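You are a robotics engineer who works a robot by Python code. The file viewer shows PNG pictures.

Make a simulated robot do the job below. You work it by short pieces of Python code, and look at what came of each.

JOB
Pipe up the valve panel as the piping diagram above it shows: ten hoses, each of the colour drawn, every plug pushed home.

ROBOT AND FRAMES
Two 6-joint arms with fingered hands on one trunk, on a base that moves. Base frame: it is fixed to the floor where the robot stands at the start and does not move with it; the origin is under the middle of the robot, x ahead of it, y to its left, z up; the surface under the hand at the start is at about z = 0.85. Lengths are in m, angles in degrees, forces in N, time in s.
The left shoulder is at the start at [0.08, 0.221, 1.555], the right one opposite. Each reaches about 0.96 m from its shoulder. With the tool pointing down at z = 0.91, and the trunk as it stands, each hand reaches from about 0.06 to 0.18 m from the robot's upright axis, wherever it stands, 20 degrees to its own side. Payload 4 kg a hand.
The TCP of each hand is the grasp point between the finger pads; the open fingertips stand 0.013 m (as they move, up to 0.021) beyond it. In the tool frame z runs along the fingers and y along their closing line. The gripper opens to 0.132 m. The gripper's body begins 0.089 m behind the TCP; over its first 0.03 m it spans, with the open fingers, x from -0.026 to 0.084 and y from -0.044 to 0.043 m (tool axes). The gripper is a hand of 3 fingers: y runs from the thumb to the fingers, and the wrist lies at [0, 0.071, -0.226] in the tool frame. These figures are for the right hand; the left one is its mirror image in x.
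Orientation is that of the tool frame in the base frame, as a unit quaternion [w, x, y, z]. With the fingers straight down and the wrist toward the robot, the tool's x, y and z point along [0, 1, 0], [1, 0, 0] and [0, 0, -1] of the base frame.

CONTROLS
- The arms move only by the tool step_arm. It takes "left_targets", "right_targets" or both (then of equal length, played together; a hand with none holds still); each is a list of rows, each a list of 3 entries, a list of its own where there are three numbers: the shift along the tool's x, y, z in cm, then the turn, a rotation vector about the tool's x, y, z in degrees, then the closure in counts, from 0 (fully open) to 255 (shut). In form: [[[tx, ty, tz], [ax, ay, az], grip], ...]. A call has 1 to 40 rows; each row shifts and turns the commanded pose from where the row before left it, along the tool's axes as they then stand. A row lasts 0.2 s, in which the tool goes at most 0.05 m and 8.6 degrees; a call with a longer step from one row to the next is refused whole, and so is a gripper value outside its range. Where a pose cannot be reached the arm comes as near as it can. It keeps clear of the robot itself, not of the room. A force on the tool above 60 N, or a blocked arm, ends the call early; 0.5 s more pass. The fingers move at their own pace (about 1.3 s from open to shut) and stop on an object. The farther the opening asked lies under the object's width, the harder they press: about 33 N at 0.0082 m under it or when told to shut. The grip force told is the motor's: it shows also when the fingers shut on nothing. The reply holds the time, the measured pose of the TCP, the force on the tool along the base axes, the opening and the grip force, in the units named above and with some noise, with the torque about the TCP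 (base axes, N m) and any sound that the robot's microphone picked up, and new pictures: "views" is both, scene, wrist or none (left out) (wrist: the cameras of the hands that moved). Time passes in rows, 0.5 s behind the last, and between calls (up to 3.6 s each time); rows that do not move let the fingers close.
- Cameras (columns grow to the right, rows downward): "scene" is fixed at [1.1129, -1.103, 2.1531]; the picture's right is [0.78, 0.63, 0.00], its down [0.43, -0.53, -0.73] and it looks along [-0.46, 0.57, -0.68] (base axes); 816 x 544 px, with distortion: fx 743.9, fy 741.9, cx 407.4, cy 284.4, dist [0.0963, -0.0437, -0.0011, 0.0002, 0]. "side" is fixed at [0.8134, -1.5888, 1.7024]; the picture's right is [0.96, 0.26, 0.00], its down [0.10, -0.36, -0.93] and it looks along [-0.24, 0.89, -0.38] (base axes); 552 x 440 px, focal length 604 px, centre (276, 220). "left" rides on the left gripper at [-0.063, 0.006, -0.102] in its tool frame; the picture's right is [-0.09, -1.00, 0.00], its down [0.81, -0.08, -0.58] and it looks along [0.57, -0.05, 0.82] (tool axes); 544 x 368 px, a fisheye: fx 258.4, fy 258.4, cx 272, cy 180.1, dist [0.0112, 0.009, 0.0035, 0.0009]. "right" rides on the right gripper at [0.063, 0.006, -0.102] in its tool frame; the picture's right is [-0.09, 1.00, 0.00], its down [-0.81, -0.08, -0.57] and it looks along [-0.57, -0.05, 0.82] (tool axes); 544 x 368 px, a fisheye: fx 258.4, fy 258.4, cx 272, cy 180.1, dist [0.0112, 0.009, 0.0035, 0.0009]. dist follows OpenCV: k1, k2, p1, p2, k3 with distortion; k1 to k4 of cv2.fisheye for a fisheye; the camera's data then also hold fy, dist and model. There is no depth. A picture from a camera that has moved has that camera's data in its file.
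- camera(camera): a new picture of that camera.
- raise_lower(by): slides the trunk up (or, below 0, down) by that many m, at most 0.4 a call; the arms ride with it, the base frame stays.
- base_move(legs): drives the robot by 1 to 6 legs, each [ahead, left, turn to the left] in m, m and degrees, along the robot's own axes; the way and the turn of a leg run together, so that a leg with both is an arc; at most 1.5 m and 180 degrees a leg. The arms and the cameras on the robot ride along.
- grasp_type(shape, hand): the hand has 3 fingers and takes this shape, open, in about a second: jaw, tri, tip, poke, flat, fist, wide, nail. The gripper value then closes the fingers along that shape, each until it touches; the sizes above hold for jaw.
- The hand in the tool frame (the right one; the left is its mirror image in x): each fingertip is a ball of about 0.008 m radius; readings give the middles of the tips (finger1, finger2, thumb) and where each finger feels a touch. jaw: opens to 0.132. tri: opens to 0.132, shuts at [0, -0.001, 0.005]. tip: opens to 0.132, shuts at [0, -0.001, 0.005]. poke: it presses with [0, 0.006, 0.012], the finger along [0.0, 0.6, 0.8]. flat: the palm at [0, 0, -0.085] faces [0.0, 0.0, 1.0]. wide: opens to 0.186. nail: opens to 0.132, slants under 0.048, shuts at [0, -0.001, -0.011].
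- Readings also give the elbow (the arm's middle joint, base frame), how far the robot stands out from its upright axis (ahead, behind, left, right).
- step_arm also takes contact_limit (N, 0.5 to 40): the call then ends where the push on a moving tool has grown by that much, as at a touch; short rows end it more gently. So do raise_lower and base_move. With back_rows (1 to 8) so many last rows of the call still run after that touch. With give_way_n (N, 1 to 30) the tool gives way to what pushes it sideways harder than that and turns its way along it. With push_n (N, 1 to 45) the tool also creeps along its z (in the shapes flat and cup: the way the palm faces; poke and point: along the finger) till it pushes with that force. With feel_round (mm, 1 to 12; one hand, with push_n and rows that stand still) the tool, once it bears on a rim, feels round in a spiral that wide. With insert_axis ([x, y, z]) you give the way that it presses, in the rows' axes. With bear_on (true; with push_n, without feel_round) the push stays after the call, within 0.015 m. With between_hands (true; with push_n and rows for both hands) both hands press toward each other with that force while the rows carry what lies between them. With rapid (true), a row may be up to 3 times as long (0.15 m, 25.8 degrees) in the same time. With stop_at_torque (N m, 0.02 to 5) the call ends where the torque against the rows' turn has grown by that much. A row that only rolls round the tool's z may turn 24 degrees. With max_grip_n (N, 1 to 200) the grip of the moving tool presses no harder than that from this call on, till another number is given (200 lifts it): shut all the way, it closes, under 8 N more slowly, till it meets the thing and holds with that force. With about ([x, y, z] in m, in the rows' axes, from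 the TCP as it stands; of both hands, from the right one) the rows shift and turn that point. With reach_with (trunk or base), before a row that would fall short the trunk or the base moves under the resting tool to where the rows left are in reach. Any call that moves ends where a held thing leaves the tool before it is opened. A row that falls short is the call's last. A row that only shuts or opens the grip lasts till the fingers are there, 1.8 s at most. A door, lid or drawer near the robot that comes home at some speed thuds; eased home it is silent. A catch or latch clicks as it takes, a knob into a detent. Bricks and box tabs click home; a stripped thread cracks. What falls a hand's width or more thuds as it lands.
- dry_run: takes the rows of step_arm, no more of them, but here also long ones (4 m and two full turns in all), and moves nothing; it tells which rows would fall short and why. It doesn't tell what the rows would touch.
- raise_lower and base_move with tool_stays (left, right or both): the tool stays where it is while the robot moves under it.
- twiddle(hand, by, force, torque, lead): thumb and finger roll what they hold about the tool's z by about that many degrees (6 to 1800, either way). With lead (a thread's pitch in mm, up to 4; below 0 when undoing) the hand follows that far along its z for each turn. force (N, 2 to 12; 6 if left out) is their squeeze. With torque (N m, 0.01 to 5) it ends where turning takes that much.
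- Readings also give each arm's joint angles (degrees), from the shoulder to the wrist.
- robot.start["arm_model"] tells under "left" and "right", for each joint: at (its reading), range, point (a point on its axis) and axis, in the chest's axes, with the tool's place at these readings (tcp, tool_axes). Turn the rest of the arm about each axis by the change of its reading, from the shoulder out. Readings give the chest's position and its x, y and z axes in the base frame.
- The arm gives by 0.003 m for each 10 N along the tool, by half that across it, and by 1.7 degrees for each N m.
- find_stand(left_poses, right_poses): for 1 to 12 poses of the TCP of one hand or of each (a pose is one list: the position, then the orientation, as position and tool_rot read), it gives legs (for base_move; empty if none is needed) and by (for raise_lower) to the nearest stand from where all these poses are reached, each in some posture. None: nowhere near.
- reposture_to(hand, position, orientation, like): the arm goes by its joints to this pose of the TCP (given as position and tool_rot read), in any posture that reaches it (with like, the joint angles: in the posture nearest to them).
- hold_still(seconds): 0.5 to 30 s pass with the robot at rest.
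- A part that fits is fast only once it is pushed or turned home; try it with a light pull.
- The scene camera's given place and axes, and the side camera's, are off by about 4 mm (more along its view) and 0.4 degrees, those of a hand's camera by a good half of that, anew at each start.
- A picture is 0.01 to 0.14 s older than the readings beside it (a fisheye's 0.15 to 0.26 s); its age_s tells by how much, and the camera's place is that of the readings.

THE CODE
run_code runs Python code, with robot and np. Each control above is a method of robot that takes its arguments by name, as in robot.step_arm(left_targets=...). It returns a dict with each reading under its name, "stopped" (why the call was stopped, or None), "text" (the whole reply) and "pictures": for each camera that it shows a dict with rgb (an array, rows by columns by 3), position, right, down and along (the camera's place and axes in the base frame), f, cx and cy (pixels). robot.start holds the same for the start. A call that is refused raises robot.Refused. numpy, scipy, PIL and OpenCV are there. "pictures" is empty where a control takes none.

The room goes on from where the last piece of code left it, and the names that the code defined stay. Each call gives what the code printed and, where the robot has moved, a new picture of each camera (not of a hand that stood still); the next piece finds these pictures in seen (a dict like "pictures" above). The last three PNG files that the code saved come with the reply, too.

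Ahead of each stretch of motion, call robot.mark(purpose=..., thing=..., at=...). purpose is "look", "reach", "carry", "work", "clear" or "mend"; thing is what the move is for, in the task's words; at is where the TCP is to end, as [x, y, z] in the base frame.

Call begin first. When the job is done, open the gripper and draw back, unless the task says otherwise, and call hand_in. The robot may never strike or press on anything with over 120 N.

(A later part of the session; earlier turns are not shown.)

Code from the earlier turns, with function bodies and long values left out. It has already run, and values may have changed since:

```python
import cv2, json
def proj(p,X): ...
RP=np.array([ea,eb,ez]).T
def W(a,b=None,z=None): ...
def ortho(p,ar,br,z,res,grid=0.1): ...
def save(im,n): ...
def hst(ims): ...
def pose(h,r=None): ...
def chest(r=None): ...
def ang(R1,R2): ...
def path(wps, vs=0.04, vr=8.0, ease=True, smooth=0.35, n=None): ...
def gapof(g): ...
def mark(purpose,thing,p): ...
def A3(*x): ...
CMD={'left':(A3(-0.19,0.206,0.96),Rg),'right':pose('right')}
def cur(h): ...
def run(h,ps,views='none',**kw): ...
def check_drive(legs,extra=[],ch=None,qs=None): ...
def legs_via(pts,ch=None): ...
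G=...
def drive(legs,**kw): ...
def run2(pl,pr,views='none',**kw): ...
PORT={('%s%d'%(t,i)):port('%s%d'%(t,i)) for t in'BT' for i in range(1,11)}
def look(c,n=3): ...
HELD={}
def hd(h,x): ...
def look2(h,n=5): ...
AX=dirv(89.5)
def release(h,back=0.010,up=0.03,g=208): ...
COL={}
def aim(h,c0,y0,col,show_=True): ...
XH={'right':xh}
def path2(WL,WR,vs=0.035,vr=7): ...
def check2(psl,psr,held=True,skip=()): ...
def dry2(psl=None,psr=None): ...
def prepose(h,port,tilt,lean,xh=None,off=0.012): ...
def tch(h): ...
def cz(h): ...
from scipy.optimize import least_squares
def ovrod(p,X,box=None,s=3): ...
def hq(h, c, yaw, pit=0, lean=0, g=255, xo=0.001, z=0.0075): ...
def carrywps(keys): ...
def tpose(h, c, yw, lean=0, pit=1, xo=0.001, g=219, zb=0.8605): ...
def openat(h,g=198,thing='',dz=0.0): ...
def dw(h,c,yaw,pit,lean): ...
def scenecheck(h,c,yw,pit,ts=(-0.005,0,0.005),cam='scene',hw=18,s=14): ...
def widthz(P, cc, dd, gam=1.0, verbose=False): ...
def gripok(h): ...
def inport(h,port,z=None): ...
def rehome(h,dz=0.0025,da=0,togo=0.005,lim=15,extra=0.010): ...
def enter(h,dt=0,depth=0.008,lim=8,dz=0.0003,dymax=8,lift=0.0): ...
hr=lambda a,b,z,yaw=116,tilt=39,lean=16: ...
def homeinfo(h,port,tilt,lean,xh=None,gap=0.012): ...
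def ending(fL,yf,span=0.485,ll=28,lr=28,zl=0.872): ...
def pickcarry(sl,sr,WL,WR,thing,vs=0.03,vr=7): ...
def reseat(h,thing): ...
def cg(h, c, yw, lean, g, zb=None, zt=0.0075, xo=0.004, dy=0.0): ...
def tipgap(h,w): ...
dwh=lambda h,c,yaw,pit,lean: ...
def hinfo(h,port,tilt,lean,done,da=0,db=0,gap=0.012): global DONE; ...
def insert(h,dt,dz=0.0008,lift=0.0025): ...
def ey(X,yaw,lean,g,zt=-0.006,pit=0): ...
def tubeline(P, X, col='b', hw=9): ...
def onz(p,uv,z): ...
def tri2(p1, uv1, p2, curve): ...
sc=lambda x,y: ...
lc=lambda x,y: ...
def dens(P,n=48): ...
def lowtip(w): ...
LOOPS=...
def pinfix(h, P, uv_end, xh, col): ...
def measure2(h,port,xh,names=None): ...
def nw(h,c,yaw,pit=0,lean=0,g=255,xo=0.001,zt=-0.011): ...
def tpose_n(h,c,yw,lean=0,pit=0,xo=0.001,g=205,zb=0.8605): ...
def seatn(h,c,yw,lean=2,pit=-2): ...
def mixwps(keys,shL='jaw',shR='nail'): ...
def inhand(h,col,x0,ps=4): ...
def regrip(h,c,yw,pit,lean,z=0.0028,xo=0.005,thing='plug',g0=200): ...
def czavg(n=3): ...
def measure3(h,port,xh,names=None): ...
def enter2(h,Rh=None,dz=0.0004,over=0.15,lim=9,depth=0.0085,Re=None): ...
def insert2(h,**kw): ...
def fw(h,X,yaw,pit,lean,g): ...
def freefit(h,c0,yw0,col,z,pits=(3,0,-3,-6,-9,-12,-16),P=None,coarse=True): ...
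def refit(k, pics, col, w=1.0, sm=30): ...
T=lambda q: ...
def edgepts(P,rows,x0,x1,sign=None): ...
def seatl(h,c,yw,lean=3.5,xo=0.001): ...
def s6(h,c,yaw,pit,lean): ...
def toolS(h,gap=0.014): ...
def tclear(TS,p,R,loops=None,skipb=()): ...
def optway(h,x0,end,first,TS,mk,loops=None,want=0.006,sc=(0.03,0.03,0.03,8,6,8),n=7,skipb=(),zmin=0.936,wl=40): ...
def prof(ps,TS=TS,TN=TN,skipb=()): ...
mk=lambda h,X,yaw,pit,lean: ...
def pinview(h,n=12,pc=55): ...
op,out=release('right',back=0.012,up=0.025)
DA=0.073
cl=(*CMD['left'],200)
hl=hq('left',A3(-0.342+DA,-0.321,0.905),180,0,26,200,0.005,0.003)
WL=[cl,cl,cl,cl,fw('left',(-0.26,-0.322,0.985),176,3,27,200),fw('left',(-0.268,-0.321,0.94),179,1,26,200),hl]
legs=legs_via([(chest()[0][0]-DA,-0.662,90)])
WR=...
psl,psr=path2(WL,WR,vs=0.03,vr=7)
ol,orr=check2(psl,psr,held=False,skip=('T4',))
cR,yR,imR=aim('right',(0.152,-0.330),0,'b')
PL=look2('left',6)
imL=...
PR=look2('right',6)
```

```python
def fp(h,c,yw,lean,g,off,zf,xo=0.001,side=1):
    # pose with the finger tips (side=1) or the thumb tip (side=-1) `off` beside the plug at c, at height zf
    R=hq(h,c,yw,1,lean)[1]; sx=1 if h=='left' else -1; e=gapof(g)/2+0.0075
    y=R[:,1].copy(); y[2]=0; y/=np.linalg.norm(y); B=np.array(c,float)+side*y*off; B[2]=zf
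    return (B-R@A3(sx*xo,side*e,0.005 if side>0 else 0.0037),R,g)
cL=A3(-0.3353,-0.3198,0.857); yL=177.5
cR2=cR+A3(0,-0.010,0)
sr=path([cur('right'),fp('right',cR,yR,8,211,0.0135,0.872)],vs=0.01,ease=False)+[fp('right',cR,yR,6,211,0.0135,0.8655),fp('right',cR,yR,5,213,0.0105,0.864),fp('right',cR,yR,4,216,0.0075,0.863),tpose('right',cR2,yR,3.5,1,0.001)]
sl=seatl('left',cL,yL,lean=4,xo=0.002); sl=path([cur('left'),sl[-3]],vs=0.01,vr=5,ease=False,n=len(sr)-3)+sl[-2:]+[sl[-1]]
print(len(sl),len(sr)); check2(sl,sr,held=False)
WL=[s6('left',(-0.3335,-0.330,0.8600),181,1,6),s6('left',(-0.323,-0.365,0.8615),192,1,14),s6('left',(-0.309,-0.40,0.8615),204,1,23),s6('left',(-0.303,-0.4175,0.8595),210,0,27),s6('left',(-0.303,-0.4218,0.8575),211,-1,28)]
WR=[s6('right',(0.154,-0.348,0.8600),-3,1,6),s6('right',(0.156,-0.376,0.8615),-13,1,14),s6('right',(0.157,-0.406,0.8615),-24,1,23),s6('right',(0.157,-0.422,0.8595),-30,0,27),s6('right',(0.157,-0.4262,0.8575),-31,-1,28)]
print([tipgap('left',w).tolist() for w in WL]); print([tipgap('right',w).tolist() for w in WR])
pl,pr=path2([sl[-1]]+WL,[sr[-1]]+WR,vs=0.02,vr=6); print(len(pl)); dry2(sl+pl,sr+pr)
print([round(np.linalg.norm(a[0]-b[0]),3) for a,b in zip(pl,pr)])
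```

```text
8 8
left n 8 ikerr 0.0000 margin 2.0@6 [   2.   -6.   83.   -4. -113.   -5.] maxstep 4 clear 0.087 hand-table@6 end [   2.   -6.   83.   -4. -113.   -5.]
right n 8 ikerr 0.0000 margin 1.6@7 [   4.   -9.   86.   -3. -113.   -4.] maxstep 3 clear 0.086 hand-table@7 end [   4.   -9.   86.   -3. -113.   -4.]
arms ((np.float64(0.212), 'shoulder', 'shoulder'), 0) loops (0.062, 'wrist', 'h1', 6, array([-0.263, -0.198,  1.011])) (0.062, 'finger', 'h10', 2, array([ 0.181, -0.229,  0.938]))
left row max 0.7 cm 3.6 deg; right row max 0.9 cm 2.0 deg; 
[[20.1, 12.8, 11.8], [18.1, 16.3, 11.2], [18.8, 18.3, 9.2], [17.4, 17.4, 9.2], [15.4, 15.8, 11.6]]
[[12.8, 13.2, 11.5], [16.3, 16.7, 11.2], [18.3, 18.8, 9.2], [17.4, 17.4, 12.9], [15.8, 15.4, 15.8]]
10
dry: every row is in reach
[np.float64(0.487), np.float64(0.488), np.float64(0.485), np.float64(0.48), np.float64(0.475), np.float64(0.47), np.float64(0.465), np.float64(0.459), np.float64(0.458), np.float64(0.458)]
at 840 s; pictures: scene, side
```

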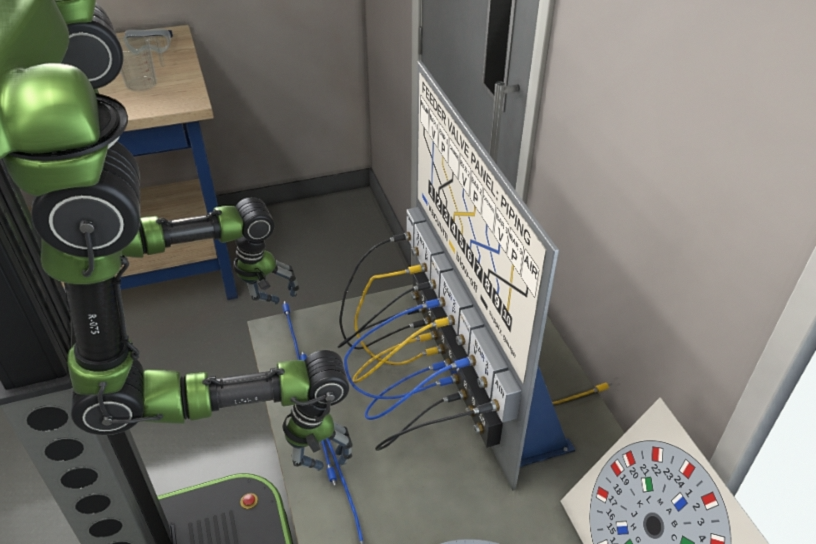

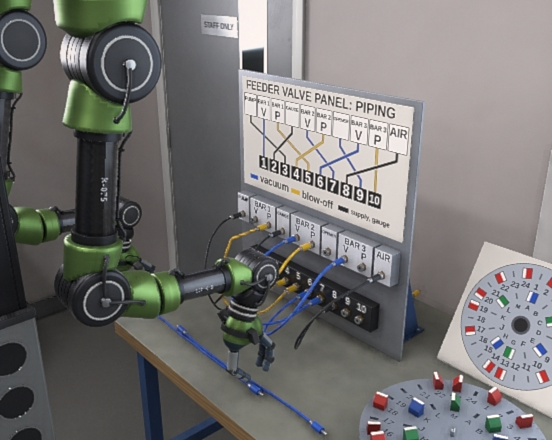

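```python
r=pickcarry(sl,sr,WL,WR,'front blue hose',vs=0.02,vr=6)
```

```text
left gap 10.4 gf 8.2 tips [[11.7, 5.5], [12.1, 4.9], [-14.2, 3.7]] d [[2.0, -4.0, -0.2], [-1.9, -5.9, 0.9], [-0.8, 4.7, 3.7]]  
right gap 10.3 gf 7.8 tips [[13.7, 6.5], [11.6, 5.2], [-14.1, 3.6]] d [[0.5, -6.0, -0.2], [1.3, -5.4, 0.7], [0.0, 6.5, 0.8]]  
wedge 20.6 4.9 [0.8595 0.8606 0.8597] [0.8588 0.8605 0.8602]
left p [-0.3041 -0.4234  0.866 ] F [-0.4166  1.754   8.3   ] M [0.1003 0.029  0.04  ] gap 0.0084 gf 7.5 q [-13.8 -34.8 104.    9.6 -76.7  42.1]
right p [ 0.1565 -0.427   0.8651] F [-0.2727  2.0846  8.    ] M [ 0.0553 -0.012  -0.01  ] gap 0.0102 gf 4.9 q [  5.3 -35.8 104.2   6.2 -78.5  23.9]
t 846.9 chest [-0.0946 -0.6647  1.5848] {'stopped': None, 'left_touch': [[-0.0098, 0.0067, 0.007], [0.0106, 0.0061, 0.0082], [0.0004, -0.0049, 0.0066]], 'right_touch': [[0.0121, 0.0074, 0.0072], [-0.0102, 0.0063, 0.0083], [-0.0002, -0.0048, 0.0059]], "left joints allow a turn about the tool's z of": [240.0, -100.0], "right joints allow a turn about the tool's z of": [10.0, -240.0]}
left gap 8.4 gf 7.5 tips [[11.7, 5.5], [11.3, 5.1], [-12.2, 3.0]] d [[2.4, -5.0, 1.5], [-2.2, -5.2, 3.1], [0.5, 7.3, 3.6]]  
right gap 10.2 gf 4.9 tips [[11.5, 3.7], [11.6, 5.2], [-11.5, 3.0]] d [[0.3, -4.1, 3.5], [1.6, -5.3, 3.1], [-1.0, 6.7, 2.9]]  
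25.000293737377056 29.40474937665334
at 847 s; pictures: scene, right, left, side
```

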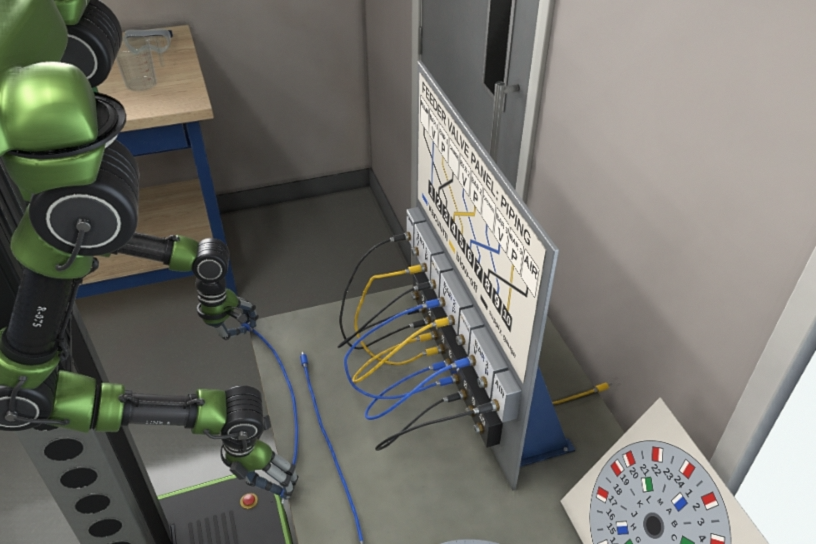

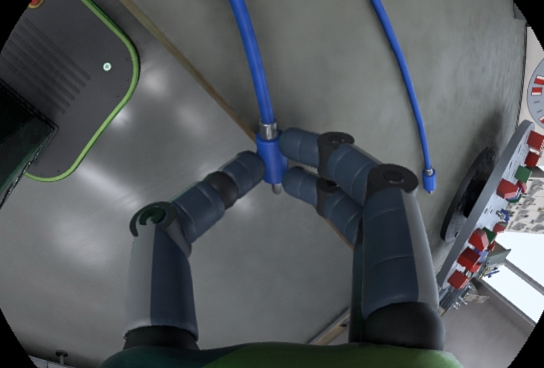

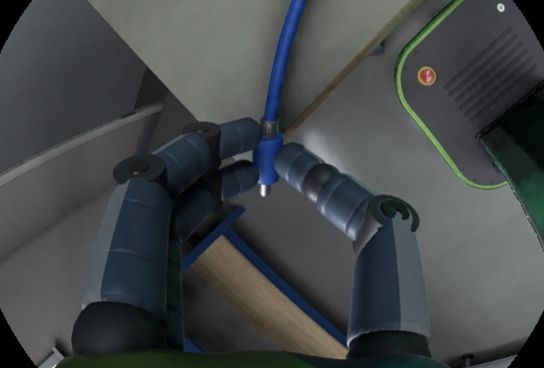

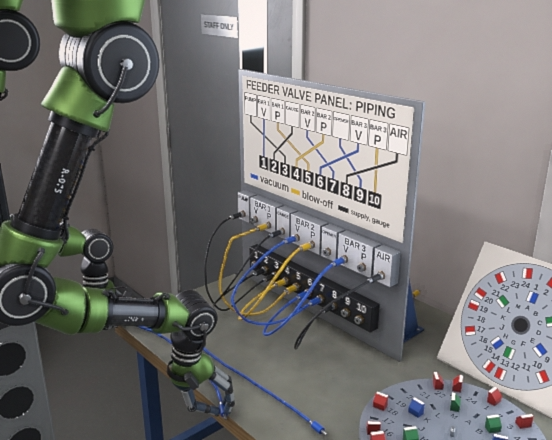

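```python
xl,cl_,inf,imL,PL=inhand('left','b',[1,0,10,0,0]); xr,cr_,inf,imR,PR=inhand('right','b',[-1,0,10,0,0]); save(hst([imL,imR]),'a.png')
save(hst([ortho(PL,(-0.35,-0.25),(-0.46,-0.38),0.850,0.0002,0.02),ortho(PR,(0.10,0.20),(-0.46,-0.38),0.850,0.0002,0.02)]),'b.png')
S1=look('scene',8); D1=look('side',8)
save(hst([cv2.resize(G(S1['rgb'],0.8)[220:400,325:445],None,fx=6,fy=6,interpolation=cv2.INTER_CUBIC),cv2.resize(G(D1['rgb'],0.8)[200:335,190:310],None,fx=8,fy=8,interpolation=cv2.INTER_CUBIC)]),'c.png')
```

```text
left tool [ 2.7  0.8  9.9 -0.8  1.7] bloom -0.09 rms 0.51 plug [-0.3072 -0.4202  0.8579] yaw -148.8 pitch -3.4
right tool [ 1.6  0.1 10.   1.7  7.3] bloom 0.38 rms 0.28 plug [ 0.1581 -0.4225  0.8577] yaw -26.2 pitch -6.8
at 847 s; pictures: a.png, b.png, c.png
```

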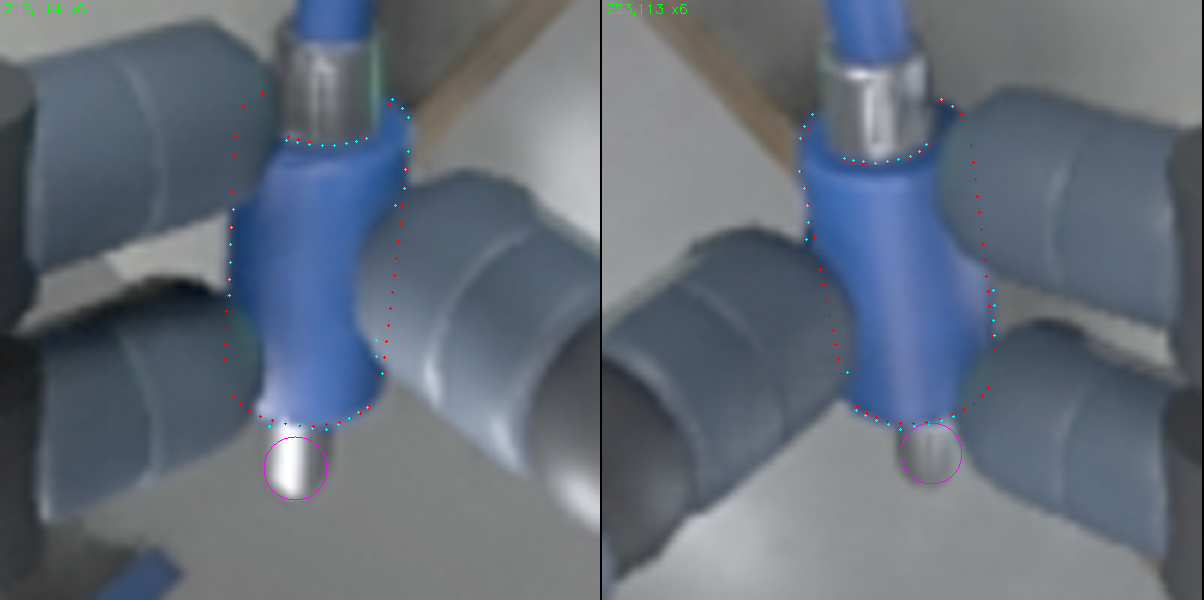

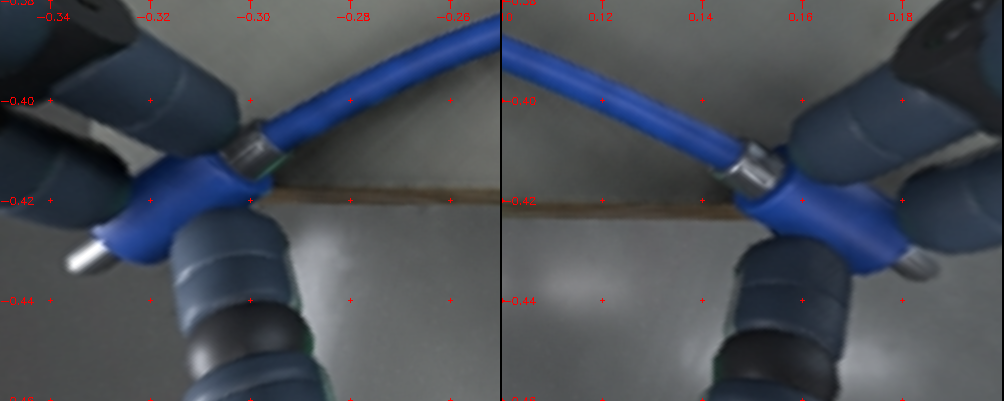

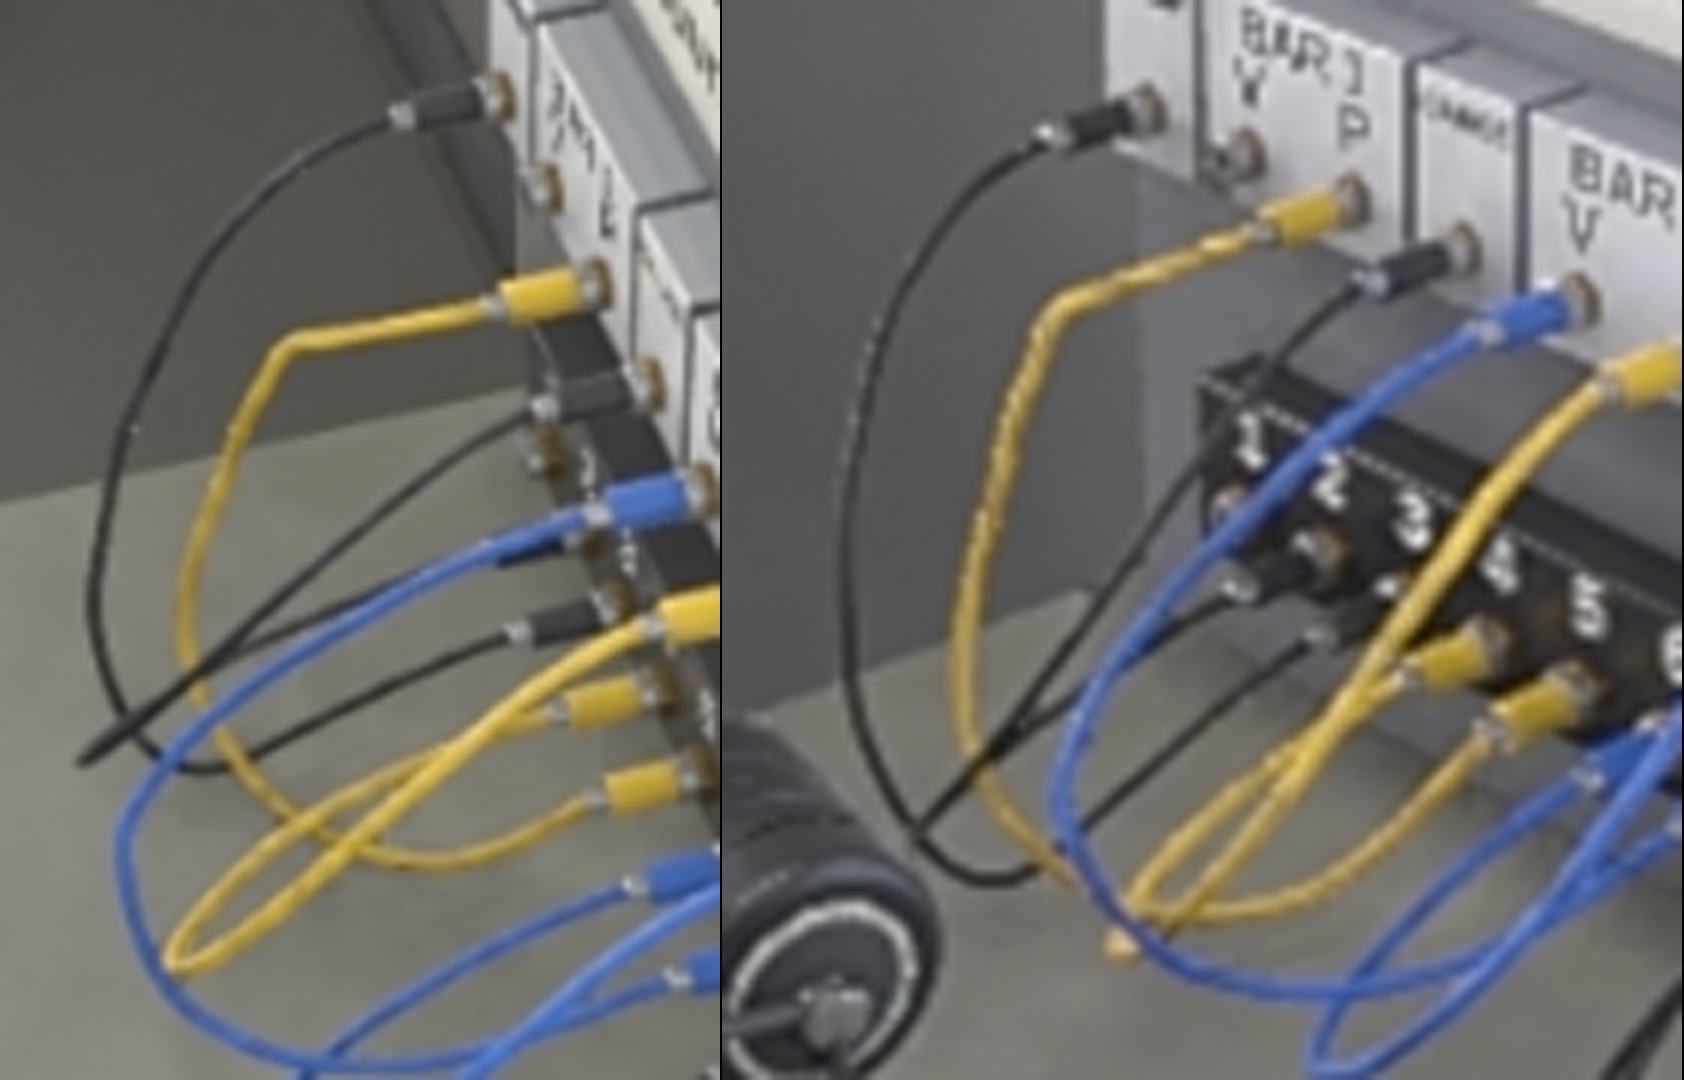

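```python
r=run('left',openat('left',202,'blue hose, left plug',dz=0.0008)); print(r['stopped'],np.round(np.array(r['left_contact_force'])@RP,1))
cL,yL,pL,im=freefit('left',cl_,211,'b',0.8572); save(im,'a.png')
```

```text
None [0.3 0.1 0.2]
[(3, 0.49, np.float64(0.3)), (0, 0.3, np.float64(0.4)), (-3, 0.3, np.float64(0.53)), (-6, 0.48, np.float64(0.62)), (-9, 0.64, np.float64(0.6)), (-12, 0.61, np.float64(0.48)), (-16, 0.51, np.float64(0.4))]
left plug [-0.3093 -0.4199  0.8572] yaw 202.7 pit 0 bloom 0.4 tool [ 4.2  0.6 12.1]
at 849 s; pictures: scene, left, side, a.png
```

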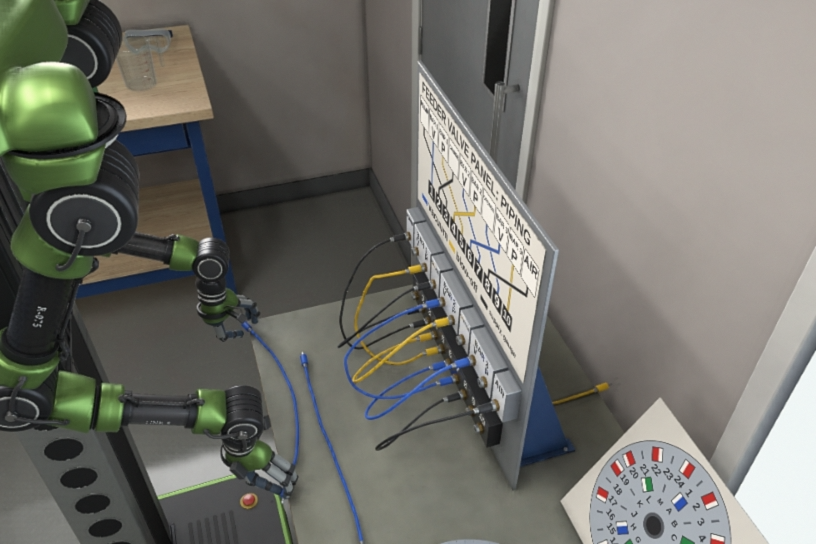

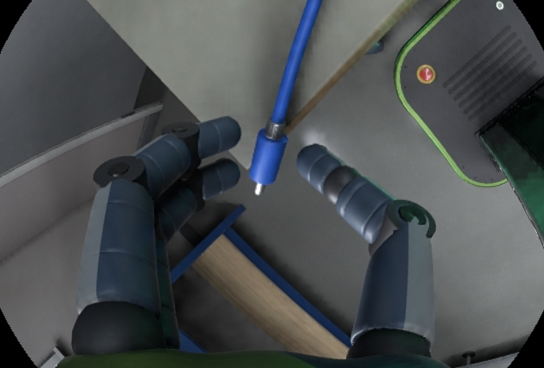

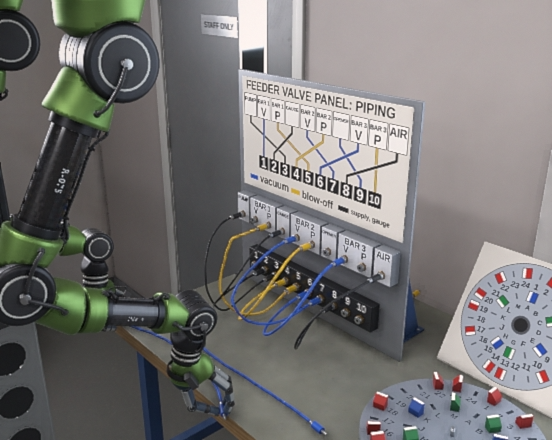

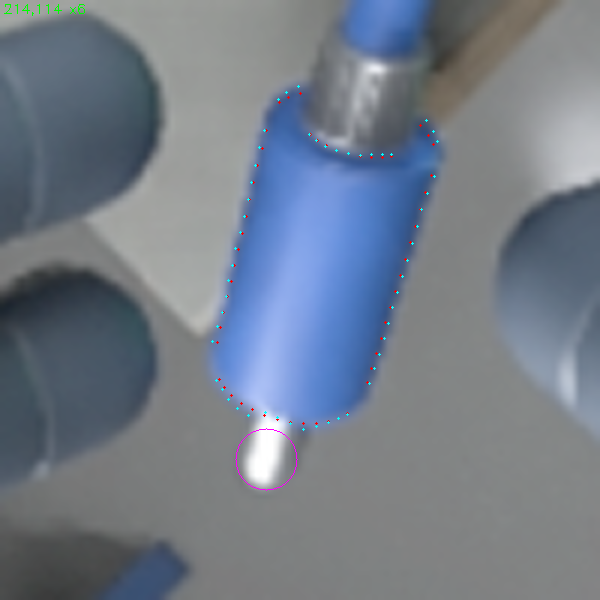

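```python
r=regrip('left',cL,yL+2,5.5,28,z=0.0026,xo=0.0047,thing='blue hose, left plug')
if 1.8<cz('left')<4.3:
    r=run('right',openat('right',202,'blue hose, right plug',dz=0.0008)); print(r['stopped'],np.round(np.array(r['right_contact_force'])@RP,1))
    cR,yR,pR,im=freefit('right',cr_,-26,'b',0.8568); save(im,'a.png'); tch('left')
```

```text
tipgap [15.7 13.4 11.8] [12.6 10.3  6.3] move [-2.   5.  -8.2] 9.3
left gap 15.5 gf 13.1 tips [[13.4, 4.2], [12.8, 3.7], [-12.7, 1.9]] d [[3.7, -5.5, -2.6], [-1.4, -6.5, 0.6], [1.5, 6.6, -0.6]]  
cz 2.1 wedge -8 F [0.  0.5 0.5]
None [-0.3 -0.4 -0.3]
[(3, 0.44, np.float64(0.1)), (0, 0.23, np.float64(0.31)), (-3, 0.3, np.float64(0.56)), (-6, 0.56, np.float64(0.8)), (-9, 0.8, np.float64(1.02)), (-12, 0.94, np.float64(1.04)), (-16, 0.56, np.float64(0.69))]
right plug [ 0.1588 -0.4226  0.8568] yaw -23.8 pit 0 bloom 0.31 tool [ 1.   0.5 10.2]
left gap 15.3 gf 13.5 tips [[13.4, 4.2], [12.8, 3.7], [-12.7, 1.9]] d [[3.7, -4.9, -2.1], [-0.8, -5.5, 1.8], [0.9, 5.8, -1.1]]
at 853 s; pictures: scene, right, left, side, a.png
```

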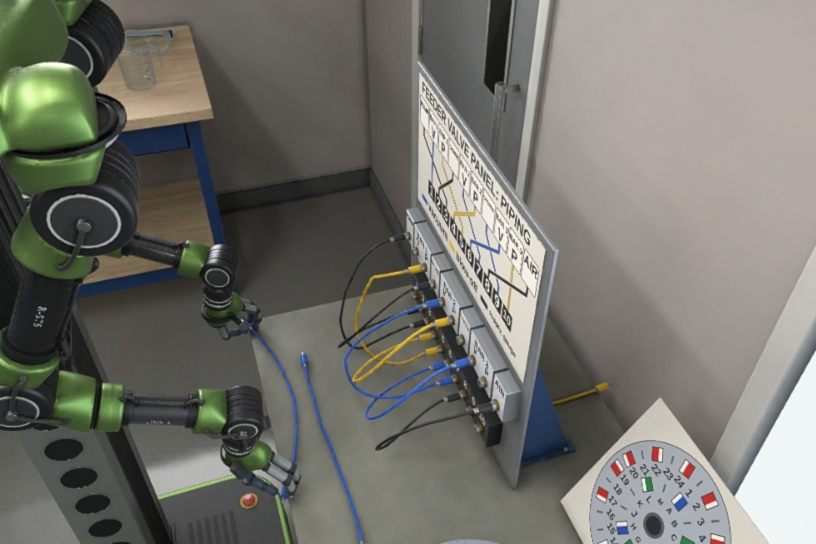

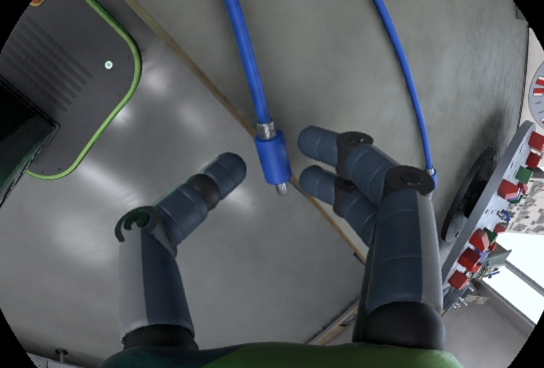

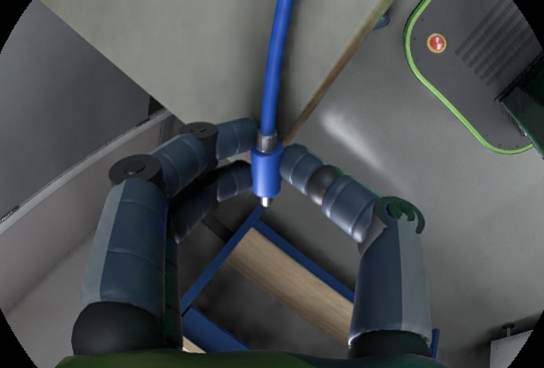

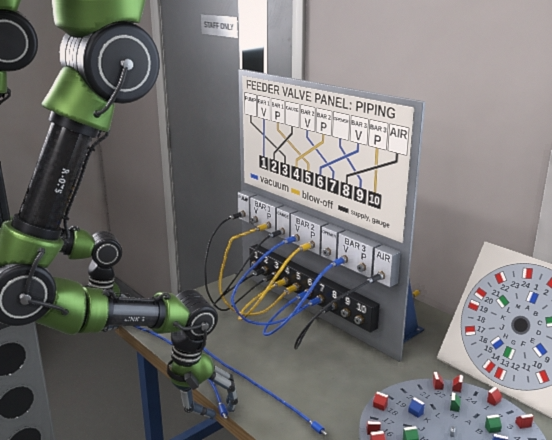

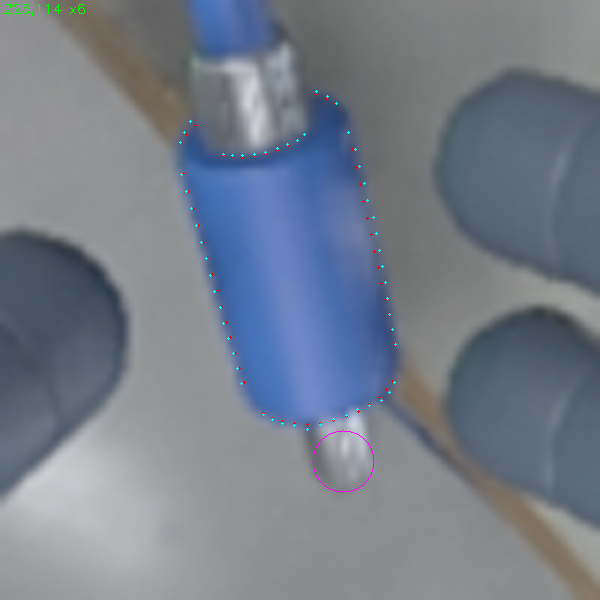

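```python
w=hq('right',cR,yR-2,1,27,232,0.0047,0.0021); print(tipgap('right',w))
r=regrip('right',cR,yR-2,1,27,z=0.0021,xo=0.0047,thing='blue hose, right plug')
czavg(2)
xl,cl_,inf,imL,PL=inhand('left','b',[5,0,2.5,0,6]); xr,cr_,inf,imR,PR=inhand('right','b',[-5,0,3,0,1]); save(hst([imL,imR]),'a.png')
```

```text
[10.5 10.9  8.5]
tipgap [13.5 14.  13.9] [10.5 10.9  8.5] move [-2.6  7.1 -6.5] 5.7
right gap 14.7 gf 13.1 tips [[14.3, 4.4], [13.9, 4.0], [-11.9, 2.6]] d [[-3.0, -5.0, -0.5], [1.1, -5.6, 0.5], [-0.1, 6.9, -1.2]]  
cz 2.8 wedge -5 F [ 0.4 -0.   0.8]
left [ 2.1 -8. ] [[2.2, -5.9], [2.0, -10.0]]
right [3.4 0.2] [[3.1, -1.9], [3.6, 2.2]]
left tool [ 5.5  0.5  2.4 -2.7  8. ] bloom 0.9 rms 0.5 plug [-0.311  -0.4191  0.859 ] yaw -156.7 pitch -2.6
right tool [-4.9  1.   2.9 -2.4  4.4] bloom 0.92 rms 0.28 plug [ 0.1597 -0.4222  0.8571] yaw -25.8 pitch -4.0
at 856 s; pictures: scene, right, side, a.png
```

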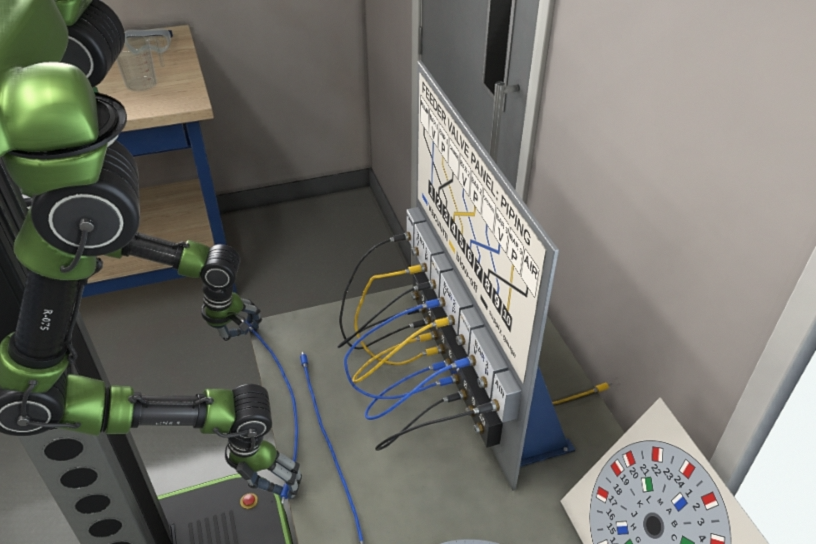

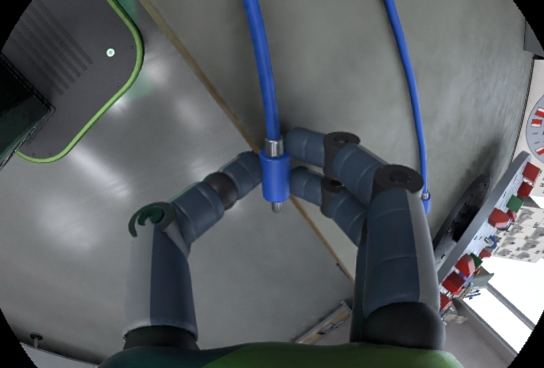

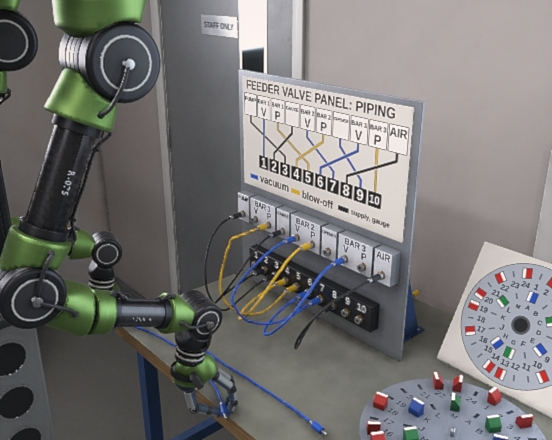

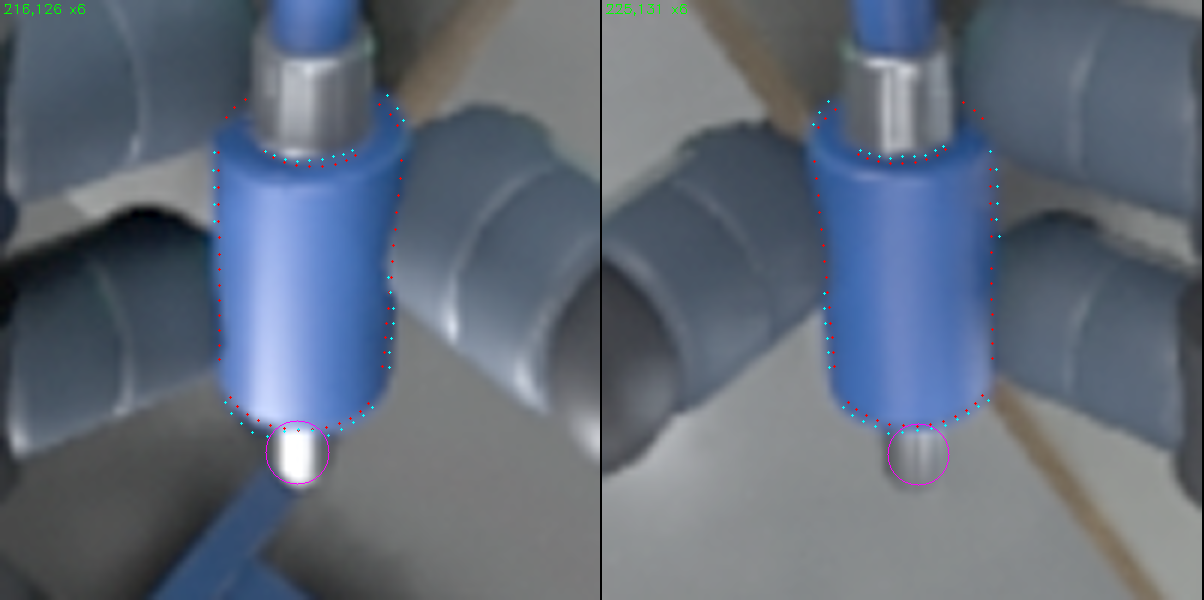

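```python
XH['left']=xl.copy(); HELD['left']=hd('left',xl); XH['right']=xr.copy(); HELD['right']=hd('right',xr)
def fitpts(p1,p2,X0,obs,L=0.44,sm=0.004):
    # smooth curve between two ports through hand-picked picture polylines
    from scipy.interpolate import CubicSpline
    A_=PORT[p1]-0.036*AX; B_=PORT[p2]-0.036*AX; K=dens(X0,9)[1:-1]
    def cur_(x):
        Q=np.vstack([A_,x.reshape(-1,3),B_]); return CubicSpline(np.linspace(0,L,9),Q,bc_type=((1,-AX),(1,AX)))(np.linspace(0,L,81))
    def f(x):
        Y=cur_(x); r=[(np.linalg.norm(np.diff(Y[::5],axis=0),axis=1)-L/16)*800,np.diff(Y[::5],2,axis=0).ravel()/sm]
        for p,U in obs:
            uv=proj(p,W(Y)); a_=uv[:-1]; d_=uv[1:]-a_
            for u in U:
                t=np.clip(((u-a_)*d_).sum(1)/((d_*d_).sum(1)+1e-9),0,1); r.append([np.linalg.norm(a_+d_*t[:,None]-u,axis=1).min()*2])
        return np.concatenate(r)
    o=least_squares(f,K.ravel(),x_scale=0.01); return dens(cur_(o.x))
sS=lambda L:(np.array(L,float)+0.5)/6-0.5+[325,220]
sD=lambda L:(np.array(L,float)-[722,0]+0.5)/8-0.5+[190,200]
X1=fitpts('B3','T1',LOOPS['h1'],[(S1,sS([(450,665),(380,697),(300,738),(240,765),(195,769),(150,752),(115,712),(95,620),(105,520),(130,430),(170,330),(230,230),(300,162),(360,128)])),(D1,sD([(1250,690),(1170,760),(1100,815),(1040,868),(985,882),(940,860),(900,810),(865,730),(845,600),(850,470),(875,340),(920,255),(985,180)]))])
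X4=fitpts('B2','T4',np.array([PORT['B2']-0.036*AX,A3(-0.165,-0.17,0.91),A3(-0.135,-0.25,0.91),A3(-0.1,-0.2,1.0),PORT['T4']-0.036*AX]),[(S1,sS([(400,590),(320,625),(250,650),(180,697),(82,762),(140,722),(230,645),(330,568),(420,490),(490,438)])),(D1,sD([(1180,622),(1090,690),(1010,750),(918,835),(980,768),(1050,680),(1130,565),(1200,460),(1270,365),(1330,305)]))])
LOOPS['h1']=X1; LOOPS['h4']=X4; LOOPS['h3']=refit('h3',[S1,D1],'y')
for k in('h1','h4'): print(k,np.round(LOOPS[k][::4],3).tolist())
XX=np.vstack([X1,X4,LOOPS['h3']]); save(hst([ovrod(S1,XX,s=5),ovrod(D1,XX,s=6)]),'a.png')
```

```text
h1 [[-0.116, -0.077, 0.933], [-0.119, -0.112, 0.919], [-0.125, -0.141, 0.896], [-0.131, -0.174, 0.88], [-0.143, -0.209, 0.884], [-0.163, -0.222, 0.912], [-0.185, -0.216, 0.942], [-0.208, -0.201, 0.968], [-0.228, -0.183, 0.995], [-0.244, -0.161, 1.021], [-0.254, -0.134, 1.046], [-0.257, -0.103, 1.067]]
h4 [[-0.16, -0.077, 0.933], [-0.158, -0.113, 0.925], [-0.158, -0.149, 0.914], [-0.154, -0.186, 0.908], [-0.138, -0.219, 0.907], [-0.113, -0.241, 0.923], [-0.09, -0.242, 0.952], [-0.074, -0.223, 0.981], [-0.07, -0.198, 1.008], [-0.072, -0.168, 1.031], [-0.077, -0.136, 1.049], [-0.085, -0.104, 1.067]]
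at 856 s; pictures: a.png
```

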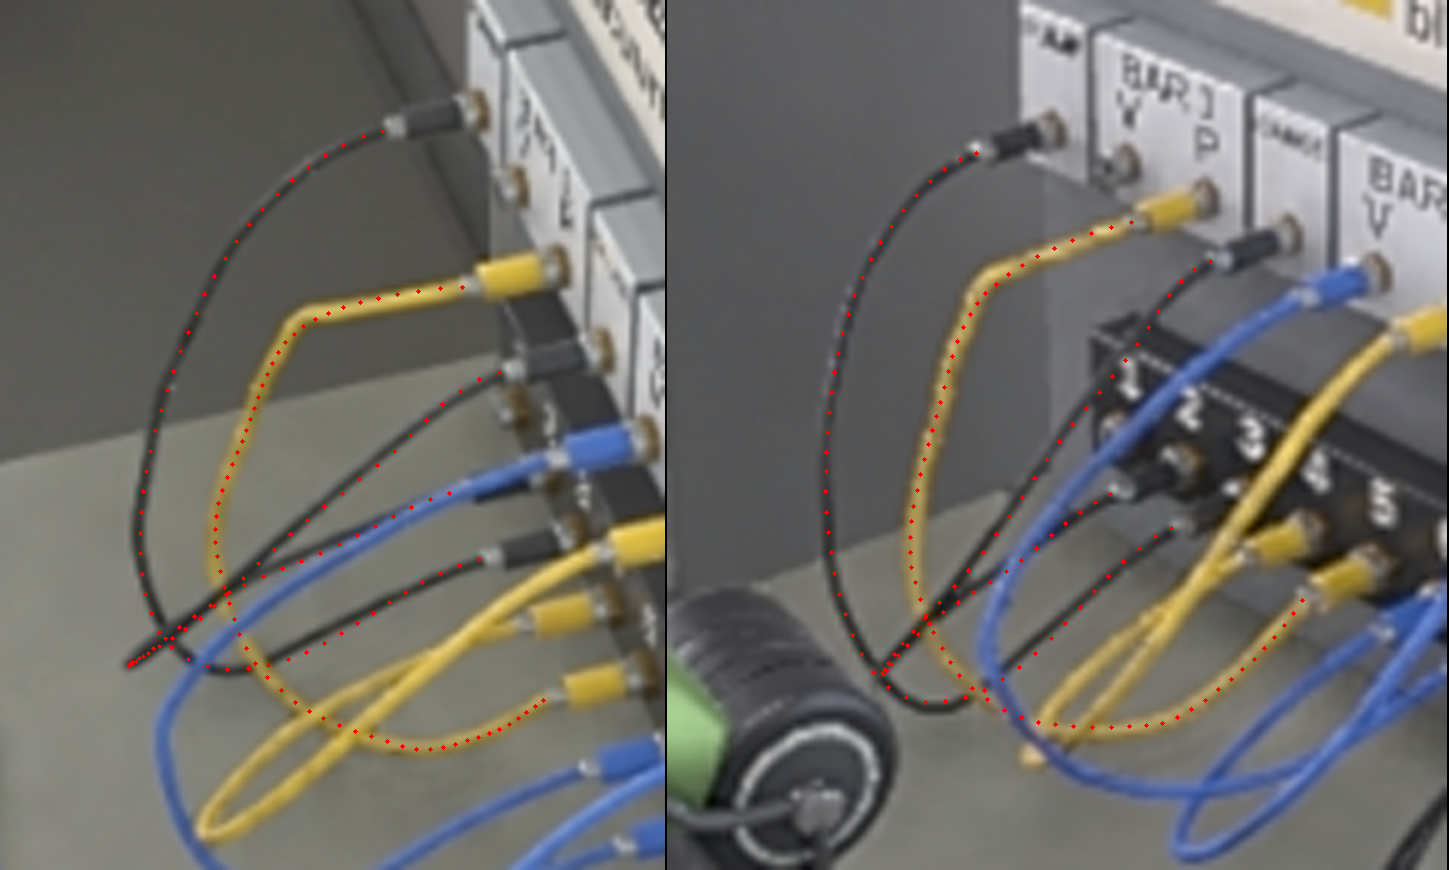

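```python
for lean in (0,45,50,55,60,70):
    print(lean,homeinfo('left','B1',8,lean,xl))
for lean in (8,14,18):
    print(lean,[homeinfo('right','T2',t,lean,xr) for t in (2,4.4)])
```

```text
0 (28, (0.0034, 'hand', 'T1'), (0.004, 'flange', 'h3'))
45 (44, (0.0069, 'finger', 'botblk'), (0.011, 'flange', 'h1'))
50 (46, (0.0069, 'finger', 'botblk'), (0.023, 'tip', 'h4'))
55 (47, (0.0069, 'finger', 'botblk'), (0.023, 'tip', 'h4'))
60 (43, (0.0069, 'finger', 'botblk'), (0.024, 'tip', 'h4'))
70 (24, (0.0069, 'finger', 'botblk'), (0.026, 'tip', 'h4'))
8 [(9, (0.0053, 'finger', 'topblk'), (0.019, 'finger', 'h3')), (9, (0.0056, 'finger', 'topblk'), (0.018, 'finger', 'h3'))]
14 [(10, (0.0053, 'finger', 'T3'), (0.015, 'finger', 'h3')), (10, (0.0046, 'finger', 'T3'), (0.014, 'finger', 'h3'))]
18 [(11, (0.0026, 'finger', 'T3'), (0.013, 'finger', 'h3')), (11, (0.0021, 'finger', 'T3'), (0.012, 'finger', 'h3'))]
at 856 s; pictures: none, as the robot has not moved
```

```python
pre=prepose('left','B1',7,50)
WL=[(*CMD['left'],255),dw('left',(-0.306,-0.412,0.915),188,6,30),dw('left',(-0.30,-0.345,0.95),142,8,38),dw('left',(-0.285,-0.245,0.946),104,7,48),dw('left',(-0.258,-0.155,0.937),88,5,52),dw('left',(-0.218,-0.102,0.934),86,5,51),pre]
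WR=[(*CMD['right'],255),dw('right',(0.148,-0.42,0.915),-20,6,30),dw('right',(0.095,-0.40,0.98),-7,11,35),dw('right',(0.035,-0.372,1.002),5,12,36),dw('right',(-0.008,-0.352,1.003),12,12,36),dw('right',(-0.02,-0.343,1.0),14,12,36),dw('right',(-0.023,-0.34,1.0),15,12,36)]
psl,psr=path2(WL,WR,vs=0.024,vr=7); print(len(psl))
TS,TN=toolS('left'); ol,orr=check2(psl,psr,skip=('B1',)); prof(psl[-16:],skipb=('B1',)); dry2(psl,psr)
print([round(ang(a[1],b[1])) for a,b in zip(WL[:-1],WL[1:])])
```

```text
28
left n 28 ikerr 0.0000 margin 26.0@3 [-19. -36. 114.  -1. -89.  27.] maxstep 10 clear 0.021 tip-B2@27 end [  2.  17.  61.  11. -72. -92.]
right n 28 ikerr 0.0000 margin 8.8@22 [ -49.  -24.  119.   -7. -106.   35.] maxstep 5 clear 0.085 hand-table@0 end [ -49.  -22.  118.   -8. -106.   32.]
arms ((np.float64(0.109), 'elbow', 'wrist'), 27) loops (0.016, 'finger', 'h1', 23, array([-0.24 , -0.167,  1.015])) (0.082, 'tip', 'h5', 27, array([-0.003, -0.242,  0.973]))
span [0.469 0.453 0.433 0.411 0.387 0.363 0.341 0.325 0.317 0.324] max 0.469
left row max 2.2 cm 6.7 deg; right row max 2.1 cm 3.0 deg; 
129fin/h1 s82 | 117fin/h1 s81 | 104fin/h1 s80 | 91fin/h1 s79 | 78fin/h1 s77 | 65fin/h1 s76 | 53fin/h1 s74 | 40fin/h1 s71 | 31fin/h1 s68 | 26fin/h1 s66 | 20fin/h1 s65 | 16fin/h1 s64 | 19fin/h1 s54 | 23han/h1 s36 | 20han/h1 s25 | 19cam/h1 s21
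dry: every row is in reach
[17, 48, 41, 17, 2, 7]
at 856 s; pictures: scene, side
```

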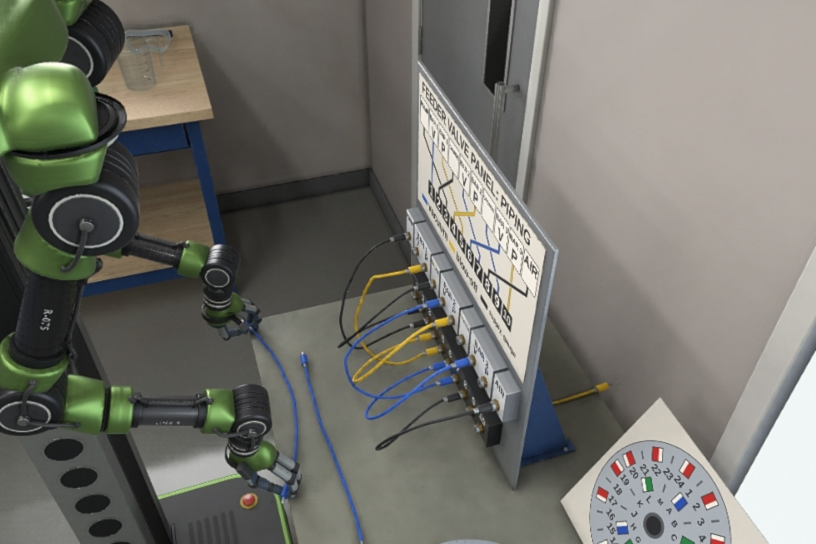

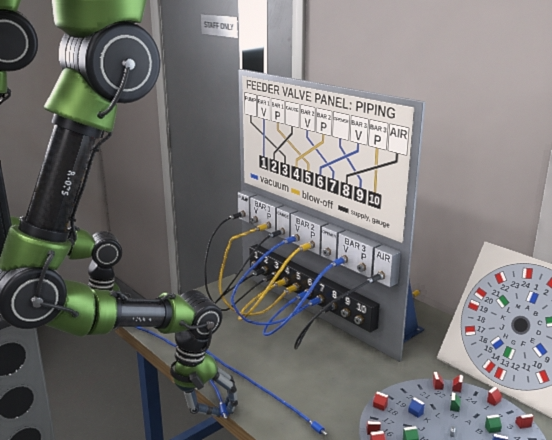

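```python
mark('carry','blue hose, left plug to port 1',pre[0])
r=run2(psl,psr,max_grip_n=13); print(r['stopped'],r.get('heard')); tch('left'); tch('right'); print(cz('left'),cz('right'))
print(np.round(np.array(r['left_contact_force'])@RP,1),np.round(np.array(r['right_contact_force'])@RP,1))
```

```text
None None
left gap 13.9 gf 12.7 tips [[11.2, 5.0], [12.8, 3.7], [-12.5, 2.7]] d [[4.3, -2.9, -3.3], [-0.7, -5.6, 1.2], [1.7, 5.6, -1.5]]  
right gap 14.5 gf 12.7 tips [[14.1, 3.6], [13.3, 3.7], [-11.9, 2.6]] d [[-4.0, -6.1, 0.3], [1.5, -5.3, -0.6], [-1.4, 7.0, -1.0]]  
2.25 2.55
[-1.   0.2  0. ] [0.3 0.5 0.4]
at 863 s; pictures: scene, right, left, side
```

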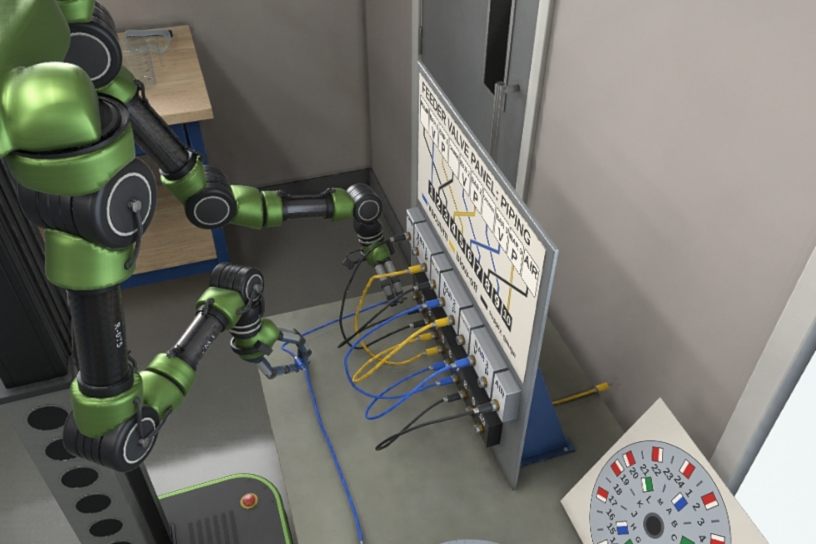

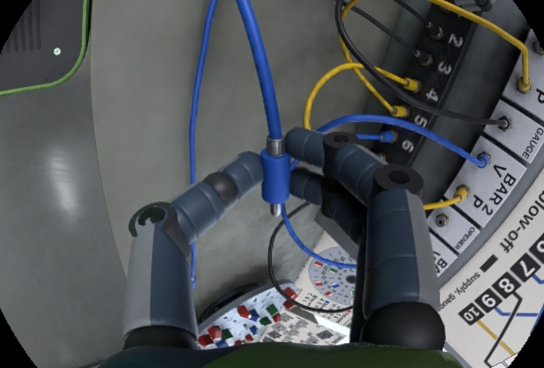

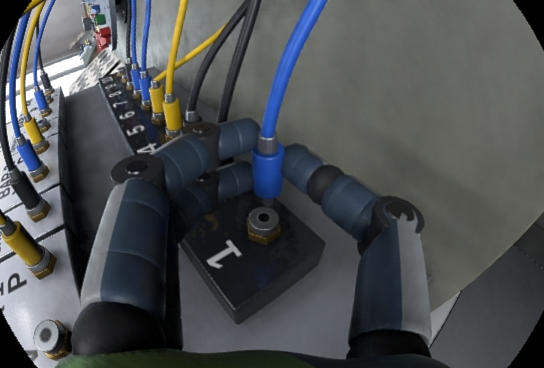

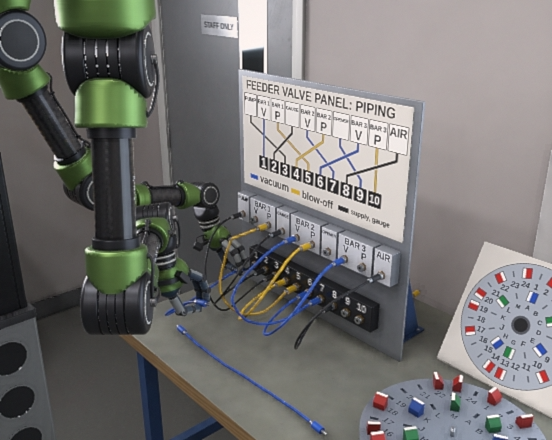

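```python
xl,c_,inf,im,P=inhand('left','b',XH['left']); save(im,'b.png')
e=measure3('left','B1',xl); P=pinview('left',pc=60)
```

```text
left tool [ 6.   0.1  2.3 -3.9  9.8] bloom 0.92 rms 0.28 plug [-0.2044 -0.0771  0.9354] yaw 88.3 pitch -2.7
pnp [-0.8 -0.4 -2. ] [-0.02  0.02  0.01] sd [1.7 2.5 1.4] {'B1': (0.0, -0.0)}
held [ 6.   0.1  2.3 -3.9  9.8] tip-hole [ -0.9 -11.1  -1.3] yaw 88.3 pitch -2.8 tilt 6.7
pin crop origin 244 178 x12
at 863 s; pictures: b.png, a.png, c.png
```

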